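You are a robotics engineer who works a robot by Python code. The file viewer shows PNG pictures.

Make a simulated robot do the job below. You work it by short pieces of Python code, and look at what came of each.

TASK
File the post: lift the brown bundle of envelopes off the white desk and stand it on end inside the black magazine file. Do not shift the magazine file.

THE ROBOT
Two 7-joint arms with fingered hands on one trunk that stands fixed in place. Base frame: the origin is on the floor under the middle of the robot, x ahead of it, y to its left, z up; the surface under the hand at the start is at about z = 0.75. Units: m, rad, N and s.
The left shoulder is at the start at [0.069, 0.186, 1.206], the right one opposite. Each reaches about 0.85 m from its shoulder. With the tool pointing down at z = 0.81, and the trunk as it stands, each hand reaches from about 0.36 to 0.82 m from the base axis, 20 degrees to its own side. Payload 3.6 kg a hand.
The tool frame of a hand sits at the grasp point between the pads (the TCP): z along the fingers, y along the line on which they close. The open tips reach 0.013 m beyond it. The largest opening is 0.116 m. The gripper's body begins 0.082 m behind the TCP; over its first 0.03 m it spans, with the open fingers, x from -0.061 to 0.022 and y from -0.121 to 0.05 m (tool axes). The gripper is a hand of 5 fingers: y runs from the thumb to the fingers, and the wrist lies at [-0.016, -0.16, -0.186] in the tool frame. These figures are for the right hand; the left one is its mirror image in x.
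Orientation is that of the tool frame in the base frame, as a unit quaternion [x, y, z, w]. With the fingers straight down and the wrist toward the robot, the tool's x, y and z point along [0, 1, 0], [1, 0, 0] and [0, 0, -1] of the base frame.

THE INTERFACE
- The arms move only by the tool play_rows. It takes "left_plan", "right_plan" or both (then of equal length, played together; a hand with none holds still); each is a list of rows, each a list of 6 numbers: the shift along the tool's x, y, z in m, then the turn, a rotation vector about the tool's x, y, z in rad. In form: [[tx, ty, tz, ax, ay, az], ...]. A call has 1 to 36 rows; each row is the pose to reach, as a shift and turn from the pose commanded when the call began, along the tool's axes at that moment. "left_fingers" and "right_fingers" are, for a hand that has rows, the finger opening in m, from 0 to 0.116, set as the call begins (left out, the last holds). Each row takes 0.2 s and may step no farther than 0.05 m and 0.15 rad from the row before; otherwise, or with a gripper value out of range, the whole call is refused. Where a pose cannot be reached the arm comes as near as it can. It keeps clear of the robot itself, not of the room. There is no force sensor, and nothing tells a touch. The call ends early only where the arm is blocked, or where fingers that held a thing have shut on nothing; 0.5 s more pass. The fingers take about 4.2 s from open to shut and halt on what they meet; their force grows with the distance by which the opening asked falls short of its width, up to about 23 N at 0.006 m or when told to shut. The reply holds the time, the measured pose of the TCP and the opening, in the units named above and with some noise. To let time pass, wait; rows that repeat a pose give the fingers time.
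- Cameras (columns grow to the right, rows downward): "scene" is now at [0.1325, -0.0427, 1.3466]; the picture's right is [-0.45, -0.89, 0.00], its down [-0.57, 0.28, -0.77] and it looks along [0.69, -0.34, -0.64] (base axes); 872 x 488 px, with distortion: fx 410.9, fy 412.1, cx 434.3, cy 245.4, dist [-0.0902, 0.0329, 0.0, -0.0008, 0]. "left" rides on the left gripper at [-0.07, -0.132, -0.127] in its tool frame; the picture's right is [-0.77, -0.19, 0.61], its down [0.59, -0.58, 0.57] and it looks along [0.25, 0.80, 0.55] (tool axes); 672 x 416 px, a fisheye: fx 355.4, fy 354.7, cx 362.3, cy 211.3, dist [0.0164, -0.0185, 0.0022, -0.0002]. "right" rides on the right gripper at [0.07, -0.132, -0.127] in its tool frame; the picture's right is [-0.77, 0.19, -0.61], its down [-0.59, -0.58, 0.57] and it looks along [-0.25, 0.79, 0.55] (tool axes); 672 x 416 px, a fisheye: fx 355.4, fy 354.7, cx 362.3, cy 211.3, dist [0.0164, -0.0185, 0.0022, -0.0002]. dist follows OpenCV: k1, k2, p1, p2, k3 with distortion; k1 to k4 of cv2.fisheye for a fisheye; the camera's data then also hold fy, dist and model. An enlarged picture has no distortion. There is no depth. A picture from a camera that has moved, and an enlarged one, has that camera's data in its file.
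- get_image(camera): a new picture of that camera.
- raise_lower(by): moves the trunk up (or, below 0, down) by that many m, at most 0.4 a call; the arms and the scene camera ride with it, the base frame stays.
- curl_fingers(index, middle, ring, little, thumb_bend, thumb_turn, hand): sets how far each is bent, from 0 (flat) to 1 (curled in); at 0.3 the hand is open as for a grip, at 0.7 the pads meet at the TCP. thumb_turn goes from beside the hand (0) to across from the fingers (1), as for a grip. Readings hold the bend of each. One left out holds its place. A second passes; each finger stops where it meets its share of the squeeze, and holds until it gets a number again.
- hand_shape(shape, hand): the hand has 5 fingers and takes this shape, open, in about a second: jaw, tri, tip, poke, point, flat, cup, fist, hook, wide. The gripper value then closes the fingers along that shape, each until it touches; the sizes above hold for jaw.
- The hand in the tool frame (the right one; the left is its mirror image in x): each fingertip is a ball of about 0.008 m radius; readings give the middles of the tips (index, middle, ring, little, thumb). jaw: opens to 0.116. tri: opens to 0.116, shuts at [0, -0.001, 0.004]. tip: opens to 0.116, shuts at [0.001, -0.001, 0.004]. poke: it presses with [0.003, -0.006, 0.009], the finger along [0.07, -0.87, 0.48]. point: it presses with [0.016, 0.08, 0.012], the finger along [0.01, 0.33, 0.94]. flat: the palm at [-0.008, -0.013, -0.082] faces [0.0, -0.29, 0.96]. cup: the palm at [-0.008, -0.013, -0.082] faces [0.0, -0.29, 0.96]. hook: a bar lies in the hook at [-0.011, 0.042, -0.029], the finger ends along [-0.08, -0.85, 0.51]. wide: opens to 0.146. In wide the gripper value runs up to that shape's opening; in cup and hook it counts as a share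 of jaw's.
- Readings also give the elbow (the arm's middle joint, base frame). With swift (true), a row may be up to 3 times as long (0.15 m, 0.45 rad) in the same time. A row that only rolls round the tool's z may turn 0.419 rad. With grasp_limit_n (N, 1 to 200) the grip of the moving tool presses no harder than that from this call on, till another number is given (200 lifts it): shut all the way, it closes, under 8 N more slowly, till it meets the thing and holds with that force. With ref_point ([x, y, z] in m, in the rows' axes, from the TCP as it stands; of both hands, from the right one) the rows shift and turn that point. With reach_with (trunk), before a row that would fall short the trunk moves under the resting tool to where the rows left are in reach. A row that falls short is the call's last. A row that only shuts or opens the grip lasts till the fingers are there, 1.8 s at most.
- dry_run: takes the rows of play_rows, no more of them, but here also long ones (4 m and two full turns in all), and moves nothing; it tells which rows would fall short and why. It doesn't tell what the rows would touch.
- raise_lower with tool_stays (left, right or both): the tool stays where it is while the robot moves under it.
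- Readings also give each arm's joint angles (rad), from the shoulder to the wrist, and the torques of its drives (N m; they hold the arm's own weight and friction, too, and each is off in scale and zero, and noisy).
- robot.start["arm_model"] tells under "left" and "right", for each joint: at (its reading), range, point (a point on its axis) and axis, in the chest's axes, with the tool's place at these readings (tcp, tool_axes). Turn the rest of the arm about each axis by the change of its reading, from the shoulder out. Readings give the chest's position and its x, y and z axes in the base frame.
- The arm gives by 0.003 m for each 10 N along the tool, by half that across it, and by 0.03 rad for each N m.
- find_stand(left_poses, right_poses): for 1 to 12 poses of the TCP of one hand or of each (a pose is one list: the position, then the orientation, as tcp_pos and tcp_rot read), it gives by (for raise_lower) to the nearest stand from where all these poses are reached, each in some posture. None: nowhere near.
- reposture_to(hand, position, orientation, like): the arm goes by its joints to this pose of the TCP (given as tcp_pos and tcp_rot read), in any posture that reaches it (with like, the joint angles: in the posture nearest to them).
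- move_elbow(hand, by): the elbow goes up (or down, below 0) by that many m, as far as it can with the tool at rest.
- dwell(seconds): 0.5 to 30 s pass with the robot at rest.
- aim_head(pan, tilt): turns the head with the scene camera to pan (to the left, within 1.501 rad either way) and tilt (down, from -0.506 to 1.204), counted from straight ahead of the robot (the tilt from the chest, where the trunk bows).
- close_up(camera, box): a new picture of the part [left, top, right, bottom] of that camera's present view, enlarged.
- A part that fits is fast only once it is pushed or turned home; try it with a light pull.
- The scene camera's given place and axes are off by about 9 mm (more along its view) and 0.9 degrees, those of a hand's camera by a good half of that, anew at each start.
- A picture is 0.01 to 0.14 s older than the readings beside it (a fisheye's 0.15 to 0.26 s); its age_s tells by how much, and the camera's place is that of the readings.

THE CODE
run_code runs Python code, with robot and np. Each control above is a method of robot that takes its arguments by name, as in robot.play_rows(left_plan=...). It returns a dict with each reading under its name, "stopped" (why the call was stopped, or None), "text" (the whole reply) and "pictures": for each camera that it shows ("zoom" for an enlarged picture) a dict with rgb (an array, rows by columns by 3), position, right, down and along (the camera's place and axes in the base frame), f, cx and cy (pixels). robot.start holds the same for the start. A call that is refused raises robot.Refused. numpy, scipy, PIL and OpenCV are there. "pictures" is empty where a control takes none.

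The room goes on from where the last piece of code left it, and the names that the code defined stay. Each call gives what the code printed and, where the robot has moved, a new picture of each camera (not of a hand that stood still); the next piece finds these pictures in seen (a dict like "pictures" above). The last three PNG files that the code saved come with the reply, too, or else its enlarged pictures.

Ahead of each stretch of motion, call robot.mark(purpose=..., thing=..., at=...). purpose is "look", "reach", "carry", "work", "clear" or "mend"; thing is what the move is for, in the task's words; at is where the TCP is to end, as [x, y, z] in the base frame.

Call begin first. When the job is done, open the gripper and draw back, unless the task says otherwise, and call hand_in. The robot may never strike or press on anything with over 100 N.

Request:
begin()

```text
The code runs in /workdir/runs/start0.
t: 0.0
left_tcp_pos: [0.5748, 0.1084, 1.2926]
left_tcp_rot: [0.707, 0.707, -0.001, 0.0]
left_gripper_width: 0.1157
left_shape: jaw
left_bend: [0.3, 0.3, 0.3, 0.3, 0.3, 0.98]
left_fingertips: [[-0.0089, 0.0655, 0.0041], [0.0098, 0.0655, 0.0053], [0.0282, 0.0668, -0.0004], [0.0438, 0.066, -0.0203], [-0.0001, -0.0667, 0.0039]]
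left_joint angles: [1.618, 0.771, -0.4, 1.676, 0.895, -2.011, 0.796]
left_joint torques: [16.44, 5.59, 5.87, -1.31, -0.95, 0.96, 0.2]
left_elbow: [0.3575, 0.2998, 1.2584]
right_tcp_pos: [0.4937, -0.2665, 1.3379]
right_tcp_rot: [0.708, 0.707, -0.001, -0.001]
right_gripper_width: 0.1159
right_shape: jaw
right_bend: [0.3, 0.3, 0.3, 0.3, 0.3, 0.98]
right_fingertips: [[0.009, 0.0665, 0.0041], [-0.01, 0.0665, 0.0053], [-0.0284, 0.0665, -0.0005], [-0.044, 0.0662, -0.0197], [0.0002, -0.0675, 0.0038]]
right_joint angles: [1.552, 1.311, -0.295, 1.766, 1.337, -1.934, 0.667]
right_joint torques: [12.31, 4.15, 3.6, -2.38, -1.01, 1.24, -0.01]
right_elbow: [0.2515, -0.4272, 1.2886]
trunk travel left (down, up): [-0.382, 0.381]
chest position: [0.0291, 0.0011, 1.1891]
chest axes: [[0.9958, -0.0002, -0.0916], [0.0002, 1.0, 0.0001], [0.0916, -0.0002, 0.9958]]
head pan, tilt: [-0.463, 0.691]
at 0 s; pictures: scene, right, left
```

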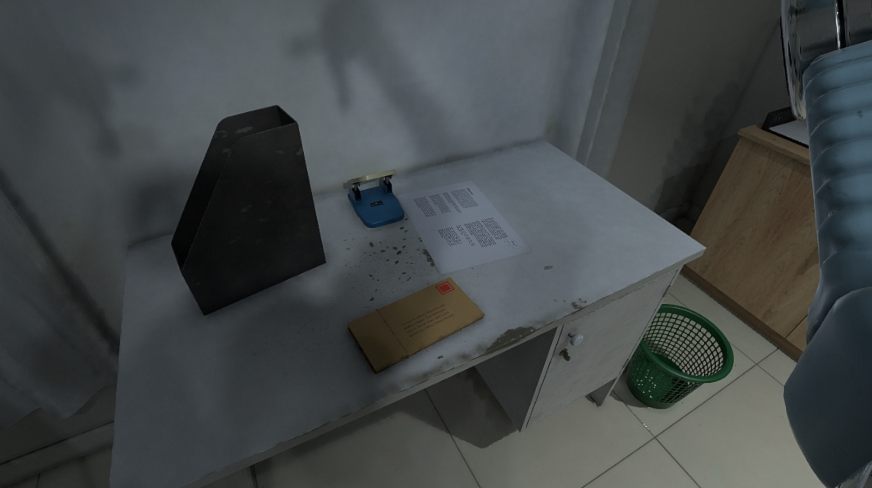

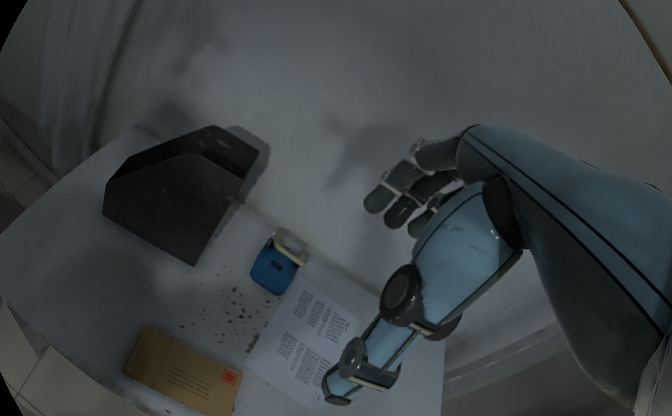

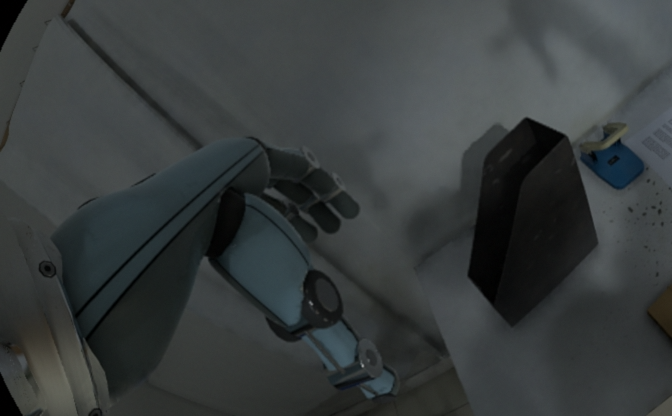

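```python
import json
print(robot.start.keys())
print(robot.start['arm_model'])
for k,v in robot.start['pictures'].items():
    print(k,{a:b for a,b in v.items() if a!='rgb'})
r1=robot.close_up(camera='scene',box=[330,260,510,390])
r2=robot.close_up(camera='scene',box=[140,80,380,330])
for r in (r1,r2):
    print({a:(b if a!='rgb' else b.shape) for a,b in r['pictures']['zoom'].items()})
```

```text
dict_keys(['stopped', 'text', 't', 'left_tcp_pos', 'left_tcp_rot', 'left_gripper_width', 'left_shape', 'left_bend', 'left_fingertips', 'left_joint angles', 'left_joint torques', 'left_elbow', 'right_tcp_pos', 'right_tcp_rot', 'right_gripper_width', 'right_shape', 'right_bend', 'right_fingertips', 'right_joint angles', 'right_joint torques', 'right_elbow', 'trunk travel left (down, up)', 'chest position', 'chest axes', 'head pan, tilt', 'pictures', 'arm_model'])
{'left': {'at': [1.61862, 0.77178, -0.40003, 1.67482, 0.89466, -2.0101, 0.7957], 'range': [[-1.15192, 2.96706], [-0.40143, 2.56563], [-2.56563, 2.56563], [0.03491, 2.51327], [-2.86234, 2.86234], [-2.00713, 2.00713], [-3.00197, 3.00197]], 'point': [[0.0196, 0.1247, 0.0001], [0.0396, 0.1866, 0.0202], [0.1229, 0.226, 0.0366], [0.3211, 0.3004, 0.0978], [0.3509, 0.2513, 0.1755], [0.3586, 0.1247, 0.3247], [0.4026, 0.1247, 0.2918]], 'axis': [[0.0001, -0.9554, -0.2954], [-0.0482, -0.295, 0.9543], [-0.8897, -0.4216, -0.1753], [0.4369, -0.6749, -0.5947], [-0.0392, 0.6462, -0.7622], [-0.4275, -0.7003, -0.5717], [-0.8008, -0.0002, 0.599]], 'slides': [False, False, False, False, False, False, False], 'tcp': [0.5349, 0.1085, 0.1537], 'tool_axes': [[-0.0006, 1.0, -0.0005], [0.9959, 0.0006, 0.0907], [0.0907, -0.0004, -0.9959]]}, 'right': {'at': [1.5523, 1.31161, -0.29461, 1.7661, 1.33779, -1.9333, 0.66689], 'range': [[-1.15192, 2.96706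], [-0.40143, 2.56563], [-2.56563, 2.56563], [0.03491, 2.51327], [-2.86234, 2.86234], [-2.00713, 2.00713], [-3.00197, 3.00197]], 'point': [[0.0196, -0.1244, 0.0001], [0.0397, -0.1866, 0.019], [0.0893, -0.2627, 0.0416], [0.2128, -0.4277, 0.1195], [0.2438, -0.3952, 0.2051], [0.2743, -0.282, 0.362], [0.3183, -0.282, 0.3291]], 'axis': [[-0.0001, -0.9553, 0.2957], [-0.0181, -0.2956, -0.9551], [0.5303, -0.8127, 0.2415], [-0.8058, -0.3947, 0.4415], [0.1556, 0.5782, 0.8009], [0.3698, -0.7859, 0.4956], [0.8013, -0.0002, -0.5982]], 'slides': [False, False, False, False, False, False, False], 'tcp': [0.4508, -0.2658, 0.1911], 'tool_axes': [[0.0002, 1.0, 0.0], [0.9958, -0.0002, 0.0916], [0.0916, 0.0, -0.9958]]}}
scene {'position': array([ 0.1325, -0.0427,  1.3466]), 'right': array([-0.4465, -0.8948,  0.    ]), 'down': array([-0.5708,  0.2848, -0.7701]), 'along': array([ 0.689 , -0.3439, -0.638 ]), 'f': 410.9, 'cx': 434.3, 'cy': 245.4, 'fy': 412.1, 'dist': array([-0.0902,  0.0329,  0.    , -0.0008,  0.    ]), 'model': 'radial', 'age_s': 0.016}
right {'position': array([ 0.3621, -0.196 ,  1.4645]), 'right': array([ 0.1857, -0.7686,  0.6121]), 'down': array([-0.5782, -0.5891, -0.5645]), 'along': array([ 0.7945, -0.249 , -0.5538]), 'f': 355.4, 'cx': 362.3, 'cy': 211.3, 'fy': 354.7, 'dist': array([ 0.0164, -0.0185,  0.0022, -0.0002]), 'model': 'fisheye', 'age_s': 0.2}
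left {'position': array([0.444 , 0.0379, 1.419 ]), 'right': array([-0.1862, -0.7703, -0.6099]), 'down': array([-0.5786,  0.5876, -0.5656]), 'along': array([ 0.7941,  0.2476, -0.5551]), 'f': 355.4, 'cx': 362.3, 'cy': 211.3, 'fy': 354.7, 'dist': array([ 0.0164, -0.0185,  0.0022, -0.0002]), 'model': 'fisheye', 'age_s': 0.209}
{'position': array([ 0.1325, -0.0427,  1.3466]), 'right': array([-0.4465, -0.8948,  0.    ]), 'down': array([-0.5708,  0.2848, -0.7701]), 'along': array([ 0.689 , -0.3439, -0.638 ]), 'f': 1517.4, 'cx': 489.5, 'cy': -53.7, 'age_s': 0.016, 'rgb': (487, 872, 3)}
{'position': array([ 0.1325, -0.0427,  1.3466]), 'right': array([-0.4465, -0.8948,  0.    ]), 'down': array([-0.5708,  0.2848, -0.7701]), 'along': array([ 0.689 , -0.3439, -0.638 ]), 'f': 766.8, 'cx': 774.8, 'cy': 323.1, 'age_s': 0.016, 'rgb': (487, 872, 3)}
at 0 s; pictures: 002_zoom.png, 003_zoom.png
```

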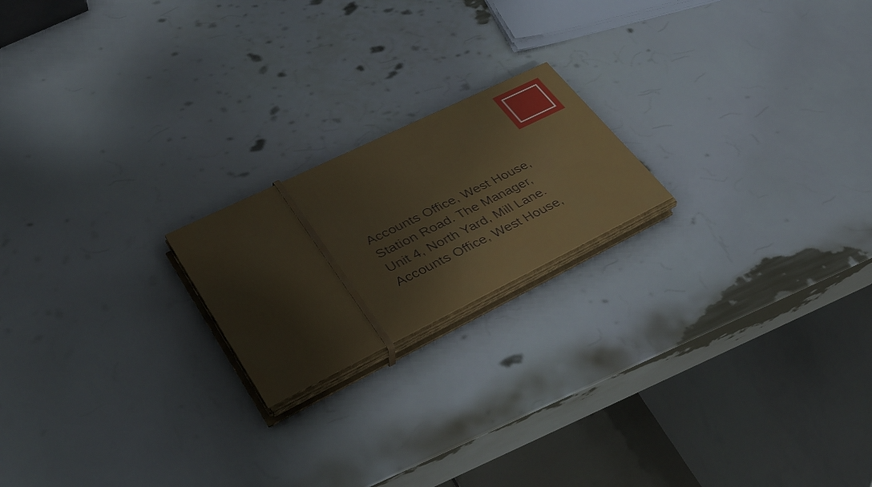

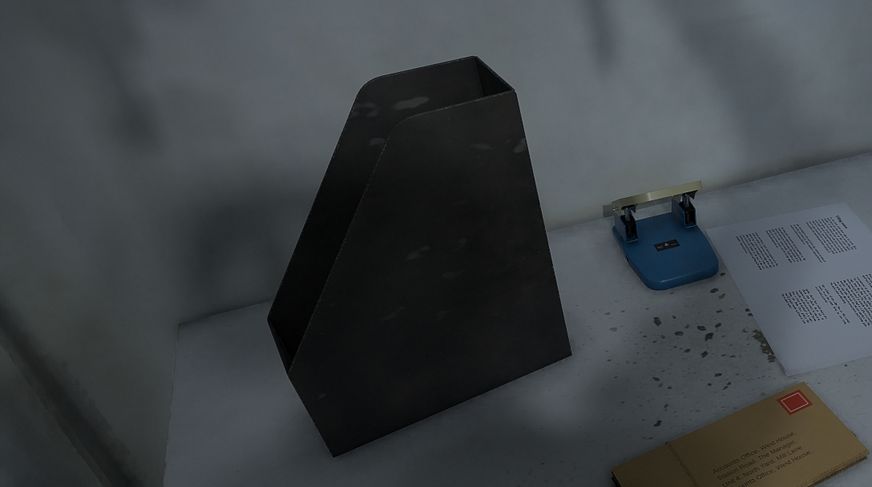

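```python
import cv2
from PIL import Image
from scipy.spatial.transform import Rotation as Rot
Z={}
Z['s_b']=r1['pictures']['zoom']; Z['s_f']=r2['pictures']['zoom']
def ray(p,u,v):
    f=p['f']; fy=p.get('fy',f)
    K=np.array([[f,0,p['cx']],[0,fy,p['cy']],[0,0,1.]])
    pt=np.array([[[u,v]]],float)
    if 'dist' in p and p.get('model')=='fisheye':
        x,y=cv2.fisheye.undistortPoints(pt,K,np.array(p['dist']))[0,0]
    elif 'dist' in p:
        x,y=cv2.undistortPoints(pt,K,np.array(p['dist']))[0,0]
    else:
        x,y=(u-p['cx'])/f,(v-p['cy'])/fy
    d=x*np.array(p['right'])+y*np.array(p['down'])+np.array(p['along'])
    return np.array(p['position']),d/np.linalg.norm(d)
def onz(p,u,v,z):
    o,d=ray(p,u,v); return o+d*(z-o[2])/d[2]
def proj(p,X):
    X=np.atleast_2d(X).astype(float)-np.array(p['position'])
    C=np.stack([X@np.array(p['right']),X@np.array(p['down']),X@np.array(p['along'])],1)
    f=p['f']; fy=p.get('fy',f)
    K=np.array([[f,0,p['cx']],[0,fy,p['cy']],[0,0,1.]])
    if p.get('model')=='fisheye' and 'dist' in p:
        return cv2.fisheye.projectPoints(C[None],np.zeros(3),np.zeros(3),K,np.array(p['dist']))[0][0]
    D=np.array(p['dist']) if 'dist' in p else np.zeros(5)
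    return cv2.projectPoints(C,np.zeros(3),np.zeros(3),K,D)[0][:,0]
def tri(obs):
    A=np.zeros((3,3));b=np.zeros(3);rs=[]
    for p,u,v in obs:
        o,d=ray(p,u,v);M=np.eye(3)-np.outer(d,d);A+=M;b+=M@o;rs.append((o,M))
    X=np.linalg.solve(A,b)
    return X,[round(float(np.linalg.norm(M@(X-o))),4) for o,M in rs]
def save(p,name,gain=1.0,gamma=0.6,scale=1):
    a=(np.clip((p['rgb']/255.*gain),0,1)**gamma*255).astype(np.uint8)
    im=Image.fromarray(a)
    if scale!=1: im=im.resize((int(im.width*scale),int(im.height*scale)),Image.LANCZOS)
    im.save(name)
Z['r_b']=robot.close_up(camera='right',box=[100,300,270,416])['pictures']['zoom']
Z['r_f']=robot.close_up(camera='right',box=[85,110,285,280])['pictures']['zoom']
Z['l_f']=robot.close_up(camera='left',box=[440,100,630,340])['pictures']['zoom']
for k in ('r_b','r_f','l_f'):
    save(Z[k],k+'.png',gain=1.6)
    print({a:(b if a!='rgb' else b.shape) for a,b in Z[k].items()})
```

```text
{'position': array([ 0.3621, -0.196 ,  1.4645]), 'right': array([ 0.1857, -0.7686,  0.6121]), 'down': array([-0.5782, -0.5891, -0.5645]), 'along': array([ 0.7945, -0.249 , -0.5538]), 'f': 843.1, 'cx': 900.5, 'cy': -126.4, 'age_s': 0.2, 'rgb': (672, 672, 3)}
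{'position': array([ 0.3621, -0.196 ,  1.4645]), 'right': array([ 0.1857, -0.7686,  0.6121]), 'down': array([-0.5782, -0.5891, -0.5645]), 'along': array([ 0.7945, -0.249 , -0.5538]), 'f': 838.0, 'cx': 857.1, 'cy': 388.6, 'age_s': 0.2, 'rgb': (672, 672, 3)}
{'position': array([0.444 , 0.0379, 1.419 ]), 'right': array([-0.1862, -0.7703, -0.6099]), 'down': array([-0.5786,  0.5876, -0.5656]), 'along': array([ 0.7941,  0.2476, -0.5551]), 'f': 760.1, 'cx': -125.4, 'cy': 308.8, 'age_s': 0.209, 'rgb': (672, 672, 3)}
at 0 s; pictures: r_b.png, r_f.png, l_f.png
```

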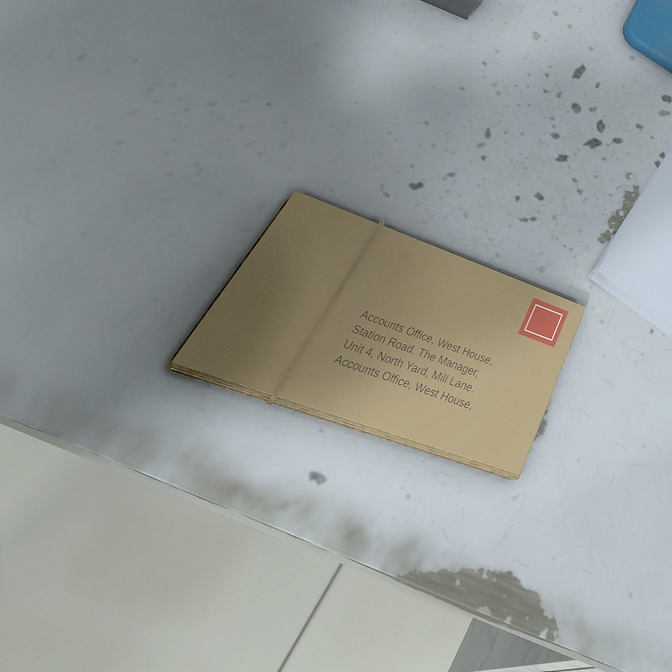

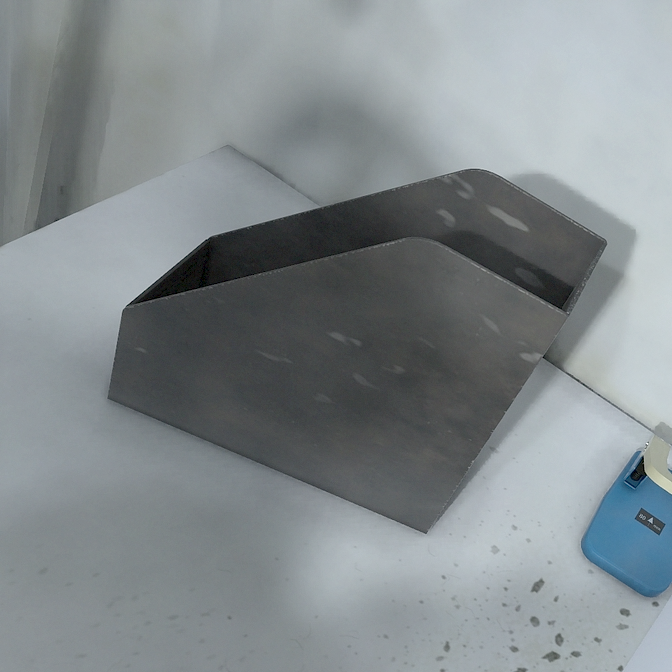

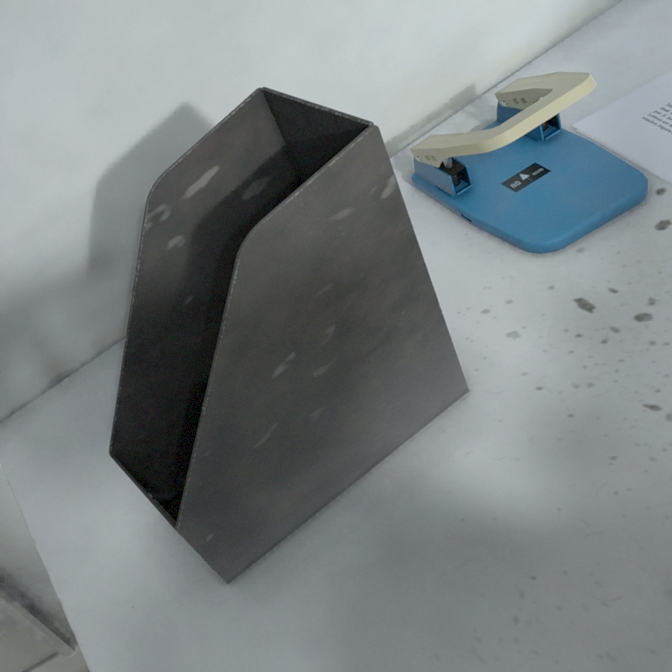

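```python
np.set_printoptions(precision=4,suppress=True)
pts={
'f_bot_front_near':[('s_f',334,457),('r_f',108,398),('l_f',228,583)],
'f_bot_back_near':[('s_f',571.5,354),('r_f',427,533),('l_f',469,390)],
'f_low_near':[('s_f',288,373),('r_f',124,308),('l_f',177,527)],
'f_low_far':[('s_f',267,319),('r_f',210,237),('l_f',110,454)],
'f_top_back_near':[('s_f',514,90),('r_f',568,314),('l_f',375,123)],
'f_top_back_far':[('s_f',476,55.5),('r_f',606,241),('l_f',263,87)],
'b_far_left':[('s_b',165,236),('r_b',295,192)],
'b_far_right':[('s_b',547,63),('r_b',584,305)],
'b_near_right':[('s_b',676,199),('r_b',520,473)],
'b_near_left':[('s_b',270,409),('r_b',171,362)],
'b_near_left_bot':[('s_b',271,427),('r_b',169,371)],
'spot':[('s_b',512,360),('r_b',318,477)],
'spot2':[('s_b',258,145),('r_b',417,186)],
'desk_back_left':[('s_f',179,324),('r_f',228,144)],
'paper':[('s_b',516,51),('r_b',590,279)],
}
P={}
for k,o in pts.items():
    X,e=tri([(Z[a],u,v) for a,u,v in o]);P[k]=X
    print(k,X,e,[onz(Z[a],u,v,0.75)[:2] for a,u,v in o])
S=robot.start['pictures']['scene']
for uv in [(706,248),(545,141),(128,247),(186,488),(400,396),(560,320)]:
    print(uv,onz(S,*uv,0.75))
for uv in [(0,415),(340,556),(620,672)]:
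    print(uv,onz(Z['r_b'],*uv,0.75))
for uv in [(380,483),(660,357),(872,263)]:
    print(uv,onz(Z['s_b'],*uv,0.75))
```

```text
f_bot_front_near [0.7642 0.1026 0.7573] [0.0224, 0.0214, 0.0033] [array([0.7859, 0.1274]), array([0.7635, 0.0824]), array([0.764, 0.103])]
f_bot_back_near [ 0.8032 -0.1425  0.7619] [0.02, 0.0217, 0.0069] [array([ 0.832 , -0.1276]), array([ 0.8059, -0.1635]), array([ 0.8033, -0.1409])]
f_low_near [0.7627 0.1018 0.8712] [0.0222, 0.0205, 0.0025] [array([0.9434, 0.1677]), array([0.8368, 0.1354]), array([0.83  , 0.1144])]
f_low_far [0.8507 0.1167 0.8732] [0.0237, 0.0218, 0.0047] [array([1.0621, 0.1899]), array([0.9462, 0.1527]), array([0.9355, 0.1331])]
f_top_back_near [ 0.7993 -0.1402  1.0701] [0.0174, 0.018, 0.0073] [array([ 1.6308, -0.229 ]), array([ 1.1438, -0.1274]), array([ 1.1086, -0.2917])]
f_top_back_far [ 0.8829 -0.1249  1.0738] [0.0187, 0.0189, 0.0084] [array([ 1.8487, -0.1956]), array([ 1.3039, -0.1007]), array([ 1.2713, -0.2648])]
b_far_left [ 0.6286 -0.1322  0.7592] [0.018, 0.018] [array([ 0.6459, -0.1173]), array([ 0.6243, -0.1483])]
b_far_right [ 0.6484 -0.3527  0.7664] [0.0155, 0.0155] [array([ 0.67  , -0.3472]), array([ 0.6479, -0.3705])]
b_near_right [ 0.5408 -0.3679  0.7577] [0.014, 0.014] [array([ 0.5522, -0.3592]), array([ 0.536 , -0.3822])]
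b_near_left [ 0.52   -0.1437  0.7514] [0.0158, 0.0158] [array([ 0.5286, -0.1299]), array([ 0.5135, -0.1581])]
b_near_left_bot [ 0.519  -0.1442  0.7386] [0.0173, 0.0173] [array([ 0.5197, -0.1271]), array([ 0.5094, -0.1606])]
spot [ 0.5012 -0.2556  0.7418] [0.0152, 0.0152] [array([ 0.5031, -0.2394]), array([ 0.4927, -0.2682])]
spot2 [ 0.6739 -0.1962  0.7503] [0.0184, 0.0184] [array([ 0.6835, -0.18  ]), array([ 0.666, -0.213])]
desk_back_left [1.066  0.2526 0.7553] [0.0265, 0.0265] [array([1.0992, 0.2857]), array([1.0558, 0.225 ])]
paper [ 0.671  -0.3477  0.7585] [0.0176, 0.0176] [array([ 0.6865, -0.3361]), array([ 0.6668, -0.3655])]
(706, 248) [ 0.4839 -0.93    0.75  ]
(545, 141) [ 1.0991 -0.9383  0.75  ]
(128, 247) [1.0943 0.2853 0.75  ]
(186, 488) [0.4637 0.1718 0.75  ]
(400, 396) [ 0.4657 -0.1481  0.75  ]
(560, 320) [ 0.4742 -0.4783  0.75  ]
(0, 415) [ 0.4644 -0.1079  0.75  ]
(340, 556) [ 0.4644 -0.3043  0.75  ]
(620, 672) [ 0.4645 -0.5008  0.75  ]
(380, 483) [ 0.4728 -0.1597  0.75  ]
(660, 357) [ 0.4739 -0.3016  0.75  ]
(872, 263) [ 0.4741 -0.4236  0.75  ]
at 0 s; pictures: none, as the robot has not moved
```

```python
from scipy.optimize import least_squares
def corr(p,c):
    # c: 6 numbers in the camera's own axes: shift, rotvec
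    q=dict(p)
    R=np.stack([p['right'],p['down'],p['along']],1)
    U,_,Vt=np.linalg.svd(R);R=U@Vt
    R2=R@Rot.from_rotvec(c[3:6]).as_matrix()
    q['position']=np.array(p['position'])+R@c[:3]
    q['right'],q['down'],q['along']=R2.T
    return q
names=list(pts)
ondesk=['f_bot_front_near','f_bot_back_near','b_near_left_bot','spot','spot2','desk_back_left','paper']
def res(x):
    C={'s':x[0:6],'r':x[6:12],'l':x[12:18]};zd=x[18]
    X=dict(zip(names,x[19:].reshape(-1,3)))
    out=[]
    cams={k:corr(Z[k],C[k[0]]) for k in Z}
    for k,o in pts.items():
        for a,u,v in o:
            out+=list((proj(cams[a],X[k])[0]-[u,v])/1.5)
    for k in ondesk: out.append((X[k][2]-zd)/0.001)
    out+=list(C['s'][:3]/0.007)+list(C['s'][3:]/0.016)
    for h in 'rl': out+=list(C[h][:3]/0.004)+list(C[h][3:]/0.009)
    out.append((zd-0.75)/0.01)
    out+=list((X['f_low_near']-X['f_bot_front_near'])[:2]/0.001)
    out+=list((X['f_top_back_near']-X['f_bot_back_near'])[:2]/0.001)
    return np.array(out)
x0=np.r_[np.zeros(18),0.75,np.concatenate([P[k] for k in names])]
s=least_squares(res,x0)
print(s.cost,s.x[:18].reshape(3,6),s.x[18])
for k,X in zip(names,s.x[19:].reshape(-1,3)): print(k,X)
print(np.round(s.fun,1))
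```

```text
14.19965501782056 [[ 0.0037  0.0023  0.016  -0.0131  0.0201 -0.0008]
 [-0.0022 -0.0029 -0.0006  0.0005 -0.0105  0.0122]
 [-0.0016 -0.0013 -0.0057  0.0026 -0.0011 -0.0027]] 0.7403298542986466
f_bot_front_near [0.77   0.1022 0.7404]
f_bot_back_near [ 0.8111 -0.1474  0.7403]
f_low_near [0.77   0.1019 0.8549]
f_low_far [0.8641 0.1175 0.8526]
f_top_back_near [ 0.8112 -0.1469  1.0537]
f_top_back_far [ 0.9011 -0.1317  1.0549]
b_far_left [ 0.6224 -0.1335  0.7532]
b_far_right [ 0.6442 -0.3553  0.7523]
b_near_right [ 0.5339 -0.3677  0.7494]
b_near_left [ 0.5118 -0.144   0.7523]
b_near_left_bot [ 0.5107 -0.144   0.7401]
spot [ 0.4931 -0.2541  0.7403]
spot2 [ 0.6689 -0.1976  0.7403]
desk_back_left [1.0692 0.2487 0.7403]
paper [ 0.6694 -0.3512  0.7405]
[-0.2  0.   0.3  0.2  0.2  0.1  0.1  0.4 -0.4 -0.5 -0.1 -0.1 -0.2  0.1
  0.7 -0.5  0.   1.1  0.2 -0.  -0.5  0.4 -0.4 -0.6  0.1  0.   0.2  0.1
  0.2 -0.1 -0.4  0.2 -0.1  0.3 -0.  -0.4  0.2  0.  -0.1 -0.2 -0.5 -0.
  0.4  0.6 -0.7 -0.   0.5  0.7 -0.6 -0.1  0.4  0.7  0.8 -0.3 -0.9 -0.8
  0.  -0.  -0.   0.   0.4 -0.1 -0.4 -0.4 -0.  -0.3 -0.2  0.1  0.8  0.5
 -0.3 -1.2  0.1  0.  -0.3 -0.  -0.1 -0.1  0.2  0.5  0.3  2.3 -0.8  1.3
 -0.  -0.6 -0.7 -0.1  0.1 -1.2  1.4 -0.4 -0.3 -1.4  0.3 -0.1 -0.3 -1.
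  0.  -0.3  0.1  0.5]
at 0 s; pictures: none, as the robot has not moved
```

```python
st=robot.start
def Tof(r,h): return np.array(r[h+'_tcp_pos']),Rot.from_quat(r[h+'_tcp_rot']).as_matrix()
def tipsw(r,h):
    p,R=Tof(r,h); return p+np.array(r[h+'_fingertips'])@R.T
def bright(p,gain=1.6,gamma=0.6): return np.ascontiguousarray((np.clip((p['rgb']/255.*gain),0,1)**gamma*255).astype(np.uint8))
def drawtips(p,r,h,name,c=None):
    a=bright(p); q=p if c is None else corr(p,c)
    for X in tipsw(r,h):
        d=X-q['position'];d/=np.linalg.norm(d);e1=np.cross(d,[0,0,1.]);e1/=np.linalg.norm(e1);e2=np.cross(d,e1)
        t=np.linspace(0,2*np.pi,40)
        uv=proj(q,X+0.008*(np.outer(np.cos(t),e1)+np.outer(np.sin(t),e2)))
        cv2.polylines(a,[np.round(uv).astype(np.int32)],True,(255,0,0),1)
    Image.fromarray(a).save(name)
Z['r_t1']=robot.close_up(camera='right',box=[340,130,470,260])['pictures']['zoom']
Z['r_t2']=robot.close_up(camera='right',box=[300,300,416,416])['pictures']['zoom']
drawtips(Z['r_t1'],st,'right','t1.png');drawtips(Z['r_t2'],st,'right','t2.png')
u=np.array([0.162,-0.987,0]);u/=np.linalg.norm(u);w=np.array([-u[1],u[0],0]);up=np.array([0,0,1.])
for a in (30,45,56):
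    z=-np.cos(np.radians(a))*up+np.sin(np.radians(a))*u
    R=np.stack([np.cross(w,z),w,z],1);q=list(Rot.from_matrix(R).as_quat())
    print(a,robot.find_stand(left_poses=[[0.825,0.065,0.94]+q,[0.82,0.09,1.08]+q])['text'])
```

```text
30 by: -0.2
45 by: -0.2
56 by: -0.3
at 0 s; pictures: scene, t1.png, t2.png
```

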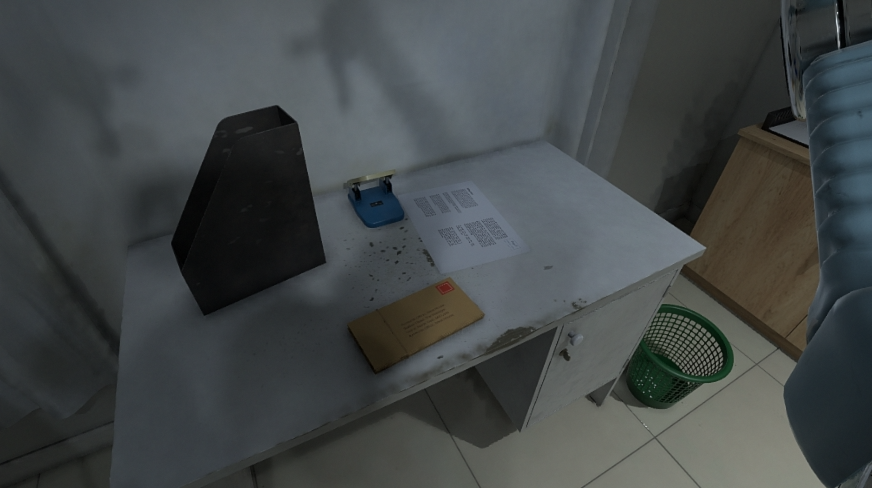

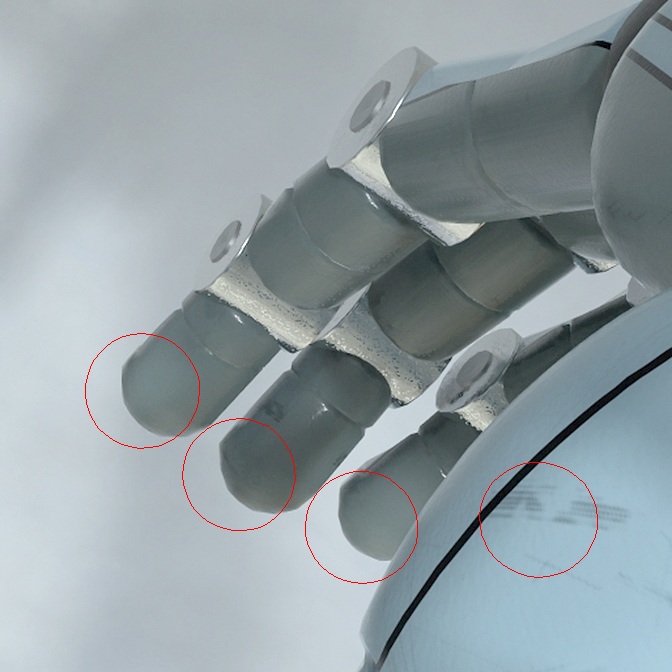

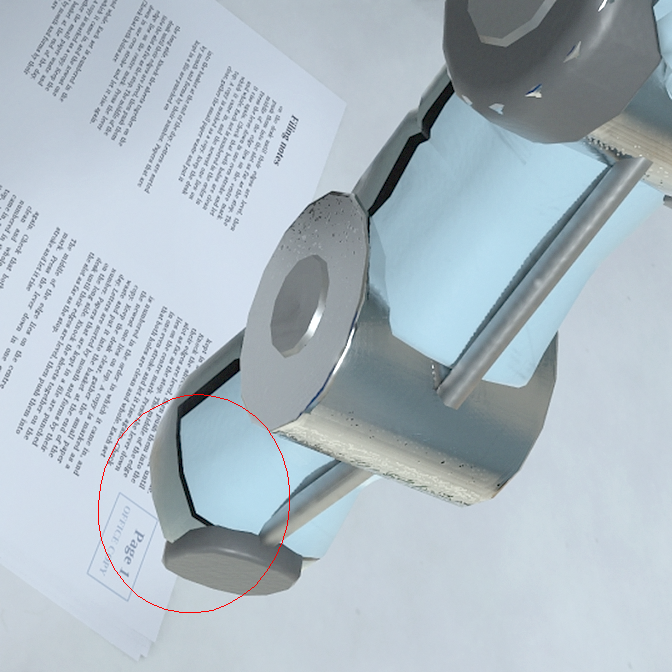

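```python
AM=st['arm_model']
def chest(r):
    return np.array(r['chest position']),np.array(r['chest axes']).T
def fk(h,q,ch):
    m=AM[h];R=np.eye(3);t=np.zeros(3);pts_=[]
    for i in range(7):
        a=np.array(m['axis'][i]);a=a/np.linalg.norm(a);p=np.array(m['point'][i])
        pts_.append(R@p+t)
        Ri=Rot.from_rotvec(a*(q[i]-m['at'][i])).as_matrix()
        t=R@(p-Ri@p)+t;R=R@Ri
    cp,cR=ch
    return cp+cR@(R@np.array(m['tcp'])+t),cR@R@np.array(m['tool_axes']).T,[cp+cR@p for p in pts_]
for h in ('left','right'):
    p,R,J=fk(h,st[h+'_joint angles'],chest(st));print(p,R.round(3).tolist(),J[3],J[5],J[6])
def row(p0,R0,p,R):
    return list(map(float,np.r_[R0.T@(p-p0),Rot.from_matrix(R0.T@R).as_rotvec()]))
pL,RL=Tof(st,'left')
def Rplace(a):
    z=-np.cos(np.radians(a))*up+np.sin(np.radians(a))*u
    return np.stack([np.cross(w,z),w,z],1)
for a in (30,45,56):
    r=robot.dry_run(left_plan=[row(pL,RL,np.array([0.82,0.09,1.08]),Rplace(a)),row(pL,RL,np.array([0.825,0.065,0.94]),Rplace(a))])
    print(a,r['text'])
Z['l_t1']=robot.close_up(camera='left',box=[250,130,380,260])['pictures']['zoom']
Z['l_t2']=robot.close_up(camera='left',box=[300,300,416,416])['pictures']['zoom']
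drawtips(Z['l_t1'],st,'left','t1.png');drawtips(Z['l_t2'],st,'left','t2.png')
```

```text
[0.5756 0.1091 1.2927] [[0.0, 1.0, -0.002], [1.0, -0.001, 0.0], [0.0, -0.002, -1.0]] [0.358  0.3013 1.2569] [0.4158 0.1253 1.4793] [0.4566 0.1253 1.4425]
[ 0.4956 -0.2649  1.3377] [[0.001, 1.0, -0.001], [1.0, -0.001, -0.0], [-0.0, -0.001, -1.0]] [ 0.252  -0.4266  1.2885] [ 0.3357 -0.2809  1.5242] [ 0.3764 -0.2809  1.4874]
30 every row is in reach
left fingertips at the last pose, as now bent (base frame): [[0.892, 0.066, 0.941], [0.889, 0.082, 0.931], [0.886, 0.1, 0.927], [0.882, 0.124, 0.936], [0.759, 0.053, 0.937]]
45 every row is in reach
left fingertips at the last pose, as now bent (base frame): [[0.892, 0.066, 0.944], [0.89, 0.08, 0.93], [0.887, 0.096, 0.921], [0.883, 0.121, 0.924], [0.759, 0.052, 0.938]]
56 every row is in reach
left fingertips at the last pose, as now bent (base frame): [[0.892, 0.067, 0.945], [0.89, 0.078, 0.93], [0.888, 0.092, 0.918], [0.883, 0.117, 0.916], [0.759, 0.051, 0.938]]
at 0 s; pictures: scene, t1.png, t2.png
```

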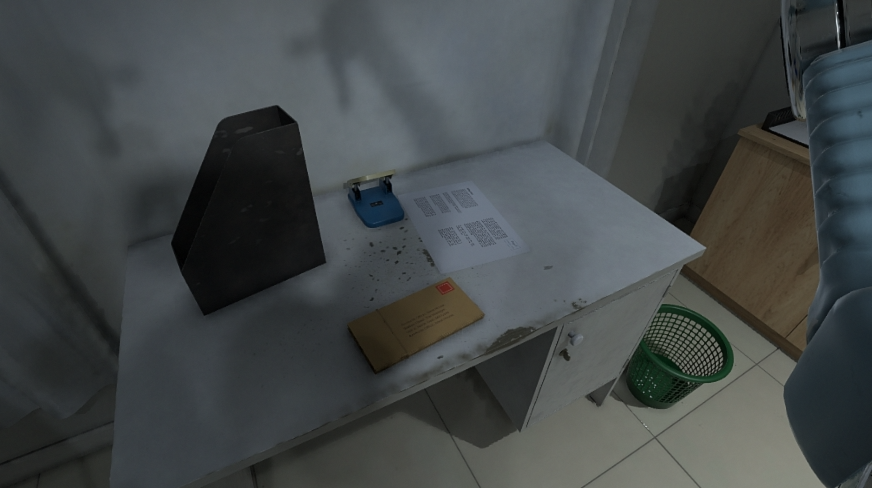

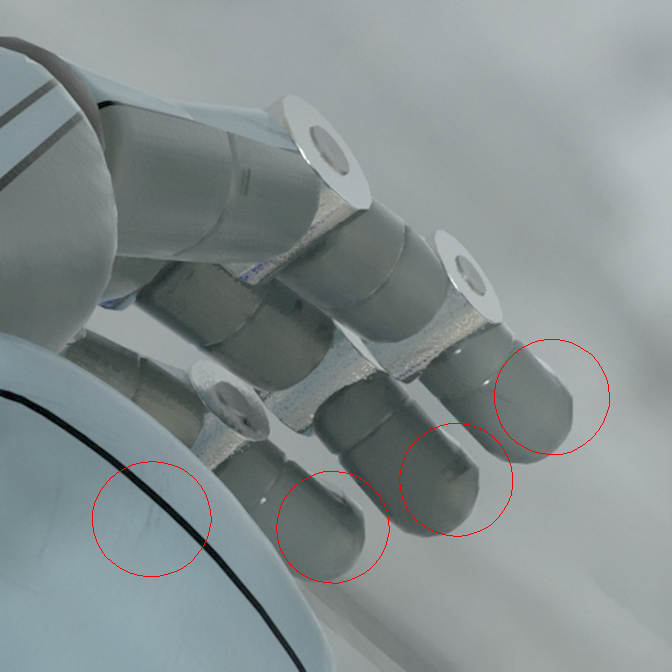

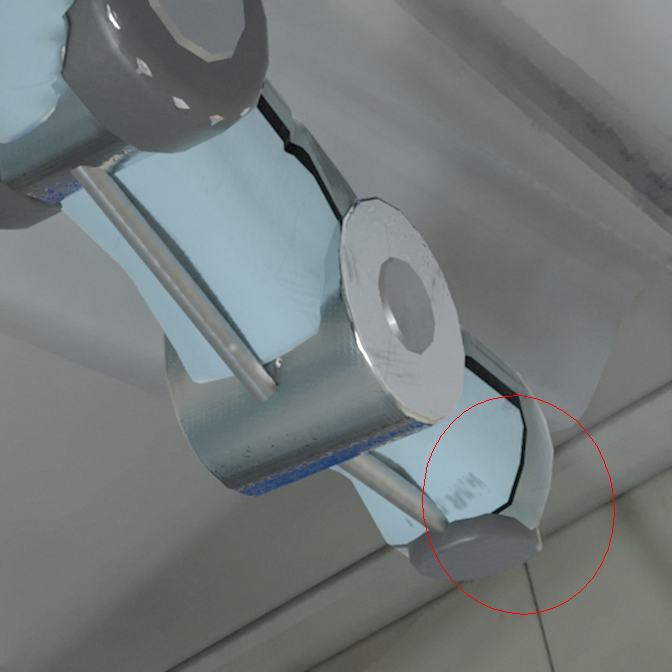

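```python
def ik(h,p,R,q0,ch,wq=0.02):
    rg=np.array(AM[h]['range'])
    def f(q):
        pp,RR,_=fk(h,q,ch)
        return np.r_[(pp-p)*10,Rot.from_matrix(RR.T@R).as_rotvec()*3,wq*(q-q0)]
    s=least_squares(f,np.clip(q0,rg[:,0]+1e-3,rg[:,1]-1e-3),bounds=(rg[:,0],rg[:,1]))
    return s.x,np.linalg.norm(s.fun[:6])
ch=chest(st)
qn=np.array([0.5,0.3,-0.3,1.4,0,0,0])
def Rz(a): return Rot.from_euler('z',a,degrees=True).as_matrix()
def Rx(a): return Rot.from_euler('x',a,degrees=True).as_matrix()
def Ry(a): return Rot.from_euler('y',a,degrees=True).as_matrix()
Rdown=np.array([[0,1,0],[1,0,0],[0,0,-1.]])
from scipy.spatial.transform import Slerp
def track(h,q,p0,R0,p1,R1,ch,n=8):
    sl=Slerp([0,1],Rot.from_matrix([R0,R1]));em=0
    for t in np.linspace(0,1,n+1)[1:]:
        q,e=ik(h,p0+(p1-p0)*t,sl(t).as_matrix(),q,ch);em=max(em,e)
    return q,em
pR,RR=Tof(st,'right')
pg=np.array([0.578,-0.25,0.755]);Rg=Rz(5.6)@Rdown
qRg,e=track('right',np.array(st['right_joint angles']),pR,RR,pg,Rg,ch);print('pick',qRg,e,fk('right',qRg,ch)[2][3])
pp=np.array([0.825,0.065,0.94])
for a in (30,45,56):
    qLp,e=track('left',np.array(st['left_joint angles']),pL,RL,pp,Rplace(a),ch);print('place',a,qLp,e,fk('left',qLp,ch)[2][3])
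def leftgrasp(pb,Rb,a=45,e1=0.083,e2=-0.028):
    z=np.array([-np.cos(np.radians(a)),np.sin(np.radians(a)),0]);y=np.array([0,0,1.])
    return pb+Rb@np.array([e1,e2,0]),Rb@np.stack([np.cross(y,z),y,z],1)
for pb in ([0.56,-0.06,0.98],[0.6,-0.06,1.0]):
  for yaw,th,roll in [(0,60,0),(10,60,30),(20,70,45),(30,80,60),(20,80,60),(30,90,75),(40,90,90),(15,75,45)]:
    Rb=Rz(yaw)@Ry(-th)@Rdown@Rz(roll)
    pb=np.array(pb)
    qR,eR=track('right',qRg,pg,Rg,pb,Rb,ch)
    pl,Rl=leftgrasp(pb,Rb)
    qL,eL=track('left',np.array(st['left_joint angles']),pL,RL,pl,Rl,ch)
    JR=fk('right',qR,ch)[2];JL=fk('left',qL,ch)[2]
    print(pb,yaw,th,roll,'e1',Rb[:,0].round(2),'\n  R',qR.round(2),round(eR,3),JR[3].round(2),JR[6].round(2),'\n  L',qL.round(2),round(eL,3),JL[3].round(2),JL[6].round(2))
```

```text
pick [ 0.3751  0.8407 -0.5343  1.6558  0.397  -0.7482  0.6501] 0.00014722585297267867 [ 0.1621 -0.4052  0.9855]
place 30 [ 1.2586  0.3178 -0.4385  0.5732  0.6878 -0.6658  0.6778] 0.0005265612829979983 [0.3665 0.204  1.1018]
place 45 [ 1.1721  0.3137 -0.2625  0.5758  0.9239 -0.5622  0.4852] 0.0007497376799687921 [0.3571 0.2151 1.0787]
place 56 [ 1.1484  0.273  -0.0586  0.4886  1.1669 -0.5236  0.1861] 0.001443914513358235 [0.354  0.2105 1.0707]
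[ 0.56 -0.06  0.98] 0 60 0 e1 [0. 1. 0.] 
  R [ 0.05  0.07 -0.42  1.94 -1.61 -0.43  1.51] 0.001 [ 0.06 -0.2   0.87] [ 0.37 -0.08  0.95] 
  L [-0.   -0.18 -0.02  1.88  1.11 -0.56  1.25] 0.0 [0.05 0.14 0.88] [0.38 0.12 0.91]
[ 0.56 -0.06  0.98] 10 60 30 e1 [0.1  0.9  0.43] 
  R [ 0.03 -0.13 -0.41  1.92 -1.61 -0.57  1.76] 0.0 [ 0.06 -0.14  0.88] [ 0.37 -0.05  0.96] 
  L [ 0.17  0.01 -0.04  2.11  0.58 -0.94  1.65] 0.0 [0.1  0.19 0.88] [0.4  0.14 1.01]
[ 0.56 -0.06  0.98] 20 70 45 e1 [-0.01  0.75  0.66] 
  R [ 0.02 -0.13 -0.39  1.86 -1.8  -0.55  2.26] 0.002 [ 0.05 -0.14  0.88] [ 0.37 -0.05  0.94] 
  L [ 0.22  0.12 -0.2   2.23  0.23 -1.    1.78] 0.0 [0.12 0.22 0.88] [0.38 0.12 1.04]
[ 0.56 -0.06  0.98] 30 80 60 e1 [-0.12  0.51  0.85] 
  R [-0.07 -0.4  -0.17  1.84  0.72  0.24 -0.11] 0.002 [ 0.03 -0.07  0.9 ] [ 0.37 -0.06  0.93] 
  L [ 0.41  0.3  -0.5   2.33 -0.16 -1.31  2.03] 0.0 [0.18 0.26 0.91] [0.36 0.07 1.08]
[ 0.56 -0.06  0.98] 20 80 60 e1 [-0.03  0.52  0.85] 
  R [ 0.08 -0.14 -0.46  1.76 -1.83 -0.8   2.56] 0.001 [ 0.07 -0.13  0.88] [ 0.38 -0.03  0.93] 
  L [ 0.38  0.27 -0.3   2.27  0.16 -1.16  1.74] 0.0 [0.17 0.26 0.9 ] [0.39 0.11 1.08]
[ 0.56 -0.06  0.98] 30 90 75 e1 [-0.13  0.22  0.97] 
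  R [ 0.02 -0.19 -0.38  1.81 -1.77 -0.62  2.82] 0.002 [ 0.05 -0.12  0.88] [ 0.37 -0.04  0.93] 
  L [ 0.68  0.4  -0.68  2.32 -0.17 -1.59  1.99] 0.0 [0.26 0.27 0.96] [0.36 0.04 1.11]
[ 0.56 -0.06  0.98] 40 90 90 e1 [0. 0. 1.] 
  R [-0.08 -0.4  -0.2   2.   -0.82 -0.33  1.93] 0.001 [ 0.03 -0.06  0.9 ] [ 0.37 -0.06  0.96] 
  L [ 1.31  0.51 -1.08  2.14  0.27 -2.01  2.46] 0.0 [0.37 0.25 1.12] [ 0.38 -0.03  1.16]
[ 0.56 -0.06  0.98] 15 75 45 e1 [-0.01  0.73  0.68] 
  R [-0.03 -0.4  -0.22  1.73  0.63  0.49 -0.35] 0.003 [ 0.04 -0.06  0.9 ] [ 0.38 -0.03  0.93] 
  L [ 0.21  0.13 -0.14  2.18  0.41 -0.9   1.57] 0.0 [0.12 0.22 0.88] [0.4  0.13 1.03]
[ 0.6  -0.06  1.  ] 0 60 0 e1 [0. 1. 0.] 
  R [ 0.17  0.03 -0.35  1.88 -1.45 -0.4   1.37] 0.001 [ 0.1  -0.19  0.88] [ 0.41 -0.08  0.97] 
  L [ 0.14 -0.19  0.04  1.81  1.02 -0.58  1.36] 0.0 [0.09 0.14 0.88] [0.42 0.12 0.93]
[ 0.6  -0.06  1.  ] 10 60 30 e1 [0.1  0.9  0.43] 
  R [ 0.18 -0.12 -0.35  1.85 -1.47 -0.59  1.65] 0.0 [ 0.1  -0.14  0.88] [ 0.41 -0.05  0.98] 
  L [ 0.32  0.02  0.01  2.01  0.57 -0.97  1.67] 0.0 [0.15 0.19 0.89] [0.44 0.14 1.03]
[ 0.6  -0.06  1.  ] 20 70 45 e1 [-0.01  0.75  0.66] 
  R [ 0.15 -0.16 -0.31  1.79 -1.69 -0.53  2.15] 0.001 [ 0.09 -0.13  0.88] [ 0.41 -0.05  0.96] 
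  L [ 0.36  0.12 -0.15  2.13  0.26 -1.03  1.78] 0.0 [0.16 0.22 0.89] [0.42 0.12 1.06]
[ 0.6  -0.06  1.  ] 30 80 60 e1 [-0.12  0.51  0.85] 
  R [ 0.17 -0.08 -0.34  1.79 -1.61 -0.57  2.47] 0.001 [ 0.1  -0.15  0.88] [ 0.41 -0.06  0.95] 
  L [ 0.53  0.28 -0.42  2.22 -0.08 -1.3   2.  ] 0.0 [0.21 0.25 0.92] [0.4  0.07 1.1 ]
[ 0.6  -0.06  1.  ] 20 80 60 e1 [-0.03  0.52  0.85] 
  R [ 0.2  -0.19 -0.35  1.69 -1.79 -0.74  2.51] 0.001 [ 0.11 -0.12  0.89] [ 0.42 -0.03  0.95] 
  L [ 0.5   0.27 -0.25  2.15  0.22 -1.17  1.72] 0.0 [0.21 0.25 0.92] [0.43 0.11 1.1 ]
[ 0.6  -0.06  1.  ] 30 90 75 e1 [-0.13  0.22  0.97] 
  R [ 0.14 -0.27 -0.26  1.75 -1.73 -0.54  2.74] 0.004 [ 0.09 -0.1   0.89] [ 0.41 -0.04  0.95] 
  L [ 0.76  0.38 -0.59  2.2  -0.09 -1.54  1.94] 0.0 [0.28 0.26 0.97] [0.4  0.04 1.13]
[ 0.6  -0.06  1.  ] 40 90 90 e1 [0. 0. 1.] 
  R [ 0.1  -0.4  -0.11  1.93 -0.76 -0.4   1.87] 0.001 [ 0.08 -0.07  0.9 ] [ 0.41 -0.06  0.98] 
  L [ 1.11  0.33 -0.76  2.   -0.   -1.95  2.02] 0.0 [0.35 0.21 1.05] [ 0.42 -0.03  1.18]
[ 0.6  -0.06  1.  ] 15 75 45 e1 [-0.01  0.73  0.68] 
  R [ 0.22 -0.09 -0.41  1.68 -1.84 -0.77  2.36] 0.001 [ 0.11 -0.15  0.88] [ 0.42 -0.03  0.95] 
  L [ 0.35  0.13 -0.1   2.07  0.43 -0.93  1.58] 0.0 [0.16 0.22 0.89] [0.44 0.13 1.05]
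at 0 s; pictures: none, as the robot has not moved
```

```python
from scipy.interpolate import CubicSpline
CMD={'left':(pL.copy(),Rdown.copy()),'right':(pR.copy(),Rdown.copy())}
def ease(t,a=0.3):
    # trapezoid with sine ramps
    tt=np.linspace(0,1,401);v=np.where(tt<a,0.5-0.5*np.cos(np.pi*tt/a),np.where(tt>1-a,0.5-0.5*np.cos(np.pi*(1-tt)/a),1.))+0.08
    s_=np.r_[0,np.cumsum((v[1:]+v[:-1])/2)];return np.interp(t,tt,s_/s_[-1])
def bez(ctrl,s_):
    P_=[np.array(c[0],float) for c in ctrl];R_=[np.array(c[1]) for c in ctrl]
    while len(P_)>1:
        P_=[a+(b-a)*s_ for a,b in zip(P_[:-1],P_[1:])]
        R_=[a@Rot.from_rotvec(Rot.from_matrix(a.T@b).as_rotvec()*s_).as_matrix() for a,b in zip(R_[:-1],R_[1:])]
    return P_[0],R_[0]
def path(h,ctrl,n):
    return [bez([CMD[h]]+list(ctrl),s_) for s_ in ease(np.arange(1,n+1)/n)]
def rows(h,poses): return [row(*CMD[h],p,R) for p,R in poses]
def steps(h,poses):
    ps=[CMD[h]]+list(poses)
    return max(np.linalg.norm(b[0]-a[0]) for a,b in zip(ps[:-1],ps[1:])),max(Rot.from_matrix(a[1].T@b[1]).magnitude() for a,b in zip(ps[:-1],ps[1:]))
def report(r,hs):
    print('t',r['t'],'stopped',r['stopped'])
    for h in hs:
        p,R=Tof(r,h)
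        print(h,'pos',p,'err',p-CMD[h][0],'roterr',Rot.from_matrix(CMD[h][1].T@R).as_rotvec(),'w',r[h+'_gripper_width'],'bend',r[h+'_bend'])
        print('  tips',r[h+'_fingertips']);print('  q',r[h+'_joint angles'],'tau',r[h+'_joint torques'],'elbow',r[h+'_elbow'])
    print('chest',r['chest position'],r['chest axes'][0])
LOG=[]
def play(left=None,right=None,**kw):
    a=dict(kw);hs=[]
    for h,ps in (('left',left),('right',right)):
        if ps is not None: a[h+'_plan']=rows(h,ps);hs.append(h)
    r=robot.play_rows(**a);LOG.append(r)
    for h,ps in (('left',left),('right',right)):
        if ps is not None: CMD[h]=ps[-1] if r['stopped'] is None else Tof(r,h)
    report(r,hs)
    if r['stopped']: print(r['text'])
    return r
tgt=np.array([0.576,-0.250,0.875])
ps=path('right',[(np.array([0.57,-0.251,1.02]),Rg),(tgt,Rg)],17)
print(steps('right',ps));print(robot.dry_run(right_plan=rows('right',ps))['text'])
robot.mark(purpose='reach',thing='brown bundle of envelopes',at=[0.578,-0.25,0.757])
r=robot.hand_shape(shape='wide',hand='right');report(r,['right'])
rA=play(right=ps)
```

```text
(np.float64(0.04619559042786724), 0.012622957034687651)
every row is in reach
right fingertips at the last pose, as now bent (base frame): [[0.641, -0.234, 0.87], [0.643, -0.253, 0.87], [0.645, -0.271, 0.875], [0.646, -0.287, 0.895], [0.51, -0.256, 0.871]]
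t 0.9 stopped None
right pos [ 0.4938 -0.2663  1.338 ] err [0.0001 0.0002 0.0001] roterr [0.0028 0.     0.0014] w 0.1414 bend [0.23, 0.23, 0.22, 0.21, 0.38, 0.97]
  tips [[0.0088, 0.0803, -0.0038], [-0.01, 0.0796, -0.0046], [-0.0277, 0.0808, -0.009], [-0.0433, 0.0731, -0.0273], [-0.0001, -0.0799, -0.0029]]
  q [1.552, 1.312, -0.295, 1.766, 1.337, -1.934, 0.667] tau [12.39, 3.76, 3.99, -1.9, -0.99, 1.23, -0.07] elbow [0.2515, -0.4272, 1.2886]
chest [0.0291, 0.0011, 1.1891] [0.9958, 0.0001, -0.0917]
t 4.7 stopped None
right pos [ 0.5764 -0.2489  0.8753] err [0.0004 0.0011 0.0003] roterr [0.0011 0.0071 0.003 ] w 0.1456 bend [0.22, 0.23, 0.22, 0.16, 0.38, 0.97]
  tips [[0.009, 0.0809, -0.0051], [-0.0108, 0.0812, -0.0061], [-0.0273, 0.0823, -0.0088], [-0.0448, 0.0781, -0.0327], [0.0, -0.0799, -0.0033]]
  q [0.552, 1.122, -0.606, 1.916, 0.595, -0.93, 0.829] tau [11.88, 8.5, 6.81, 1.55, -1.03, 1.08, -0.01] elbow [0.1862, -0.4519, 1.0705]
chest [0.029, 0.0012, 1.1896] [0.9958, 0.0, -0.0913]
at 5 s; pictures: scene, right
```

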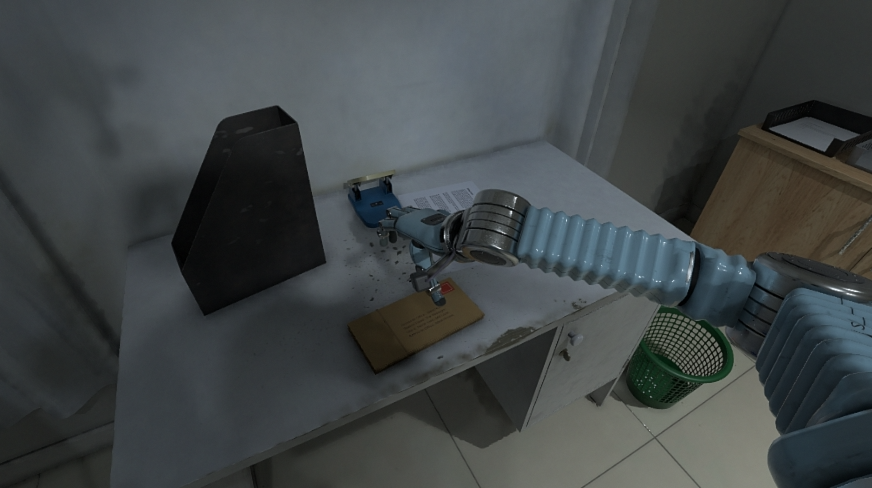

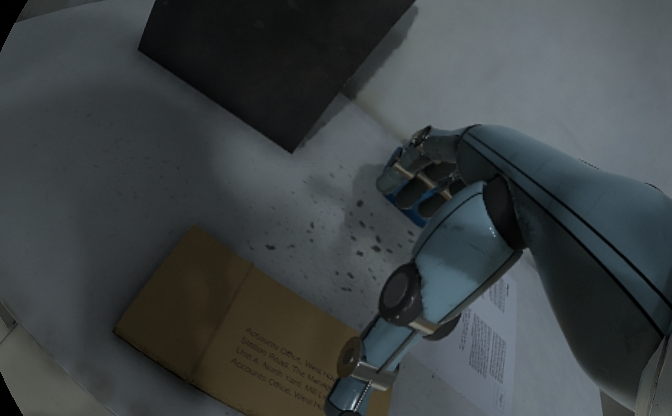

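```python
Z['r2_full']=seen['right'];Z['s2_full']=seen['scene']
Z['r2_b']=robot.close_up(camera='right',box=[100,200,320,416])['pictures']['zoom']
Z['r2_f']=robot.close_up(camera='right',box=[120,10,400,290])['pictures']['zoom']
Z['s2_h']=robot.close_up(camera='scene',box=[350,200,480,320])['pictures']['zoom']
save(Z['r2_b'],'a.png',1.8);save(Z['r2_f'],'b.png',1.8)
drawtips(Z['s2_h'],rA,'right','c.png',s.x[0:6])
for k in ('r2_b','r2_f','r2_full','s2_h'):print({a:(b if a!='rgb' else b.shape) for a,b in Z[k].items()})
```

```text
{'position': array([ 0.4388, -0.1922,  1.0017]), 'right': array([ 0.2591, -0.7518,  0.6063]), 'down': array([-0.5214, -0.6373, -0.5674]), 'along': array([ 0.813 , -0.1691, -0.5572]), 'f': 708.5, 'cx': 756.7, 'cy': 53.7, 'age_s': 0.19, 'rgb': (672, 672, 3)}
{'position': array([ 0.4388, -0.1922,  1.0017]), 'right': array([ 0.2591, -0.7518,  0.6063]), 'down': array([-0.5214, -0.6373, -0.5674]), 'along': array([ 0.813 , -0.1691, -0.5572]), 'f': 635.2, 'cx': 596.1, 'cy': 498.9, 'age_s': 0.19, 'rgb': (672, 672, 3)}
{'position': array([ 0.4388, -0.1922,  1.0017]), 'right': array([ 0.2591, -0.7518,  0.6063]), 'down': array([-0.5214, -0.6373, -0.5674]), 'along': array([ 0.813 , -0.1691, -0.5572]), 'f': 355.4, 'cx': 362.3, 'cy': 211.3, 'fy': 354.7, 'dist': array([ 0.0164, -0.0185,  0.0022, -0.0002]), 'model': 'fisheye', 'age_s': 0.19, 'rgb': (416, 672, 3)}
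{'position': array([ 0.1324, -0.0426,  1.3471]), 'right': array([-0.4463, -0.8949,  0.0001]), 'down': array([-0.5709,  0.2847, -0.7701]), 'along': array([ 0.6891, -0.3437, -0.638 ]), 'f': 1664.4, 'cx': 514.8, 'cy': 184.1, 'age_s': 0.039, 'rgb': (487, 872, 3)}
at 5 s; pictures: a.png, b.png, c.png
```

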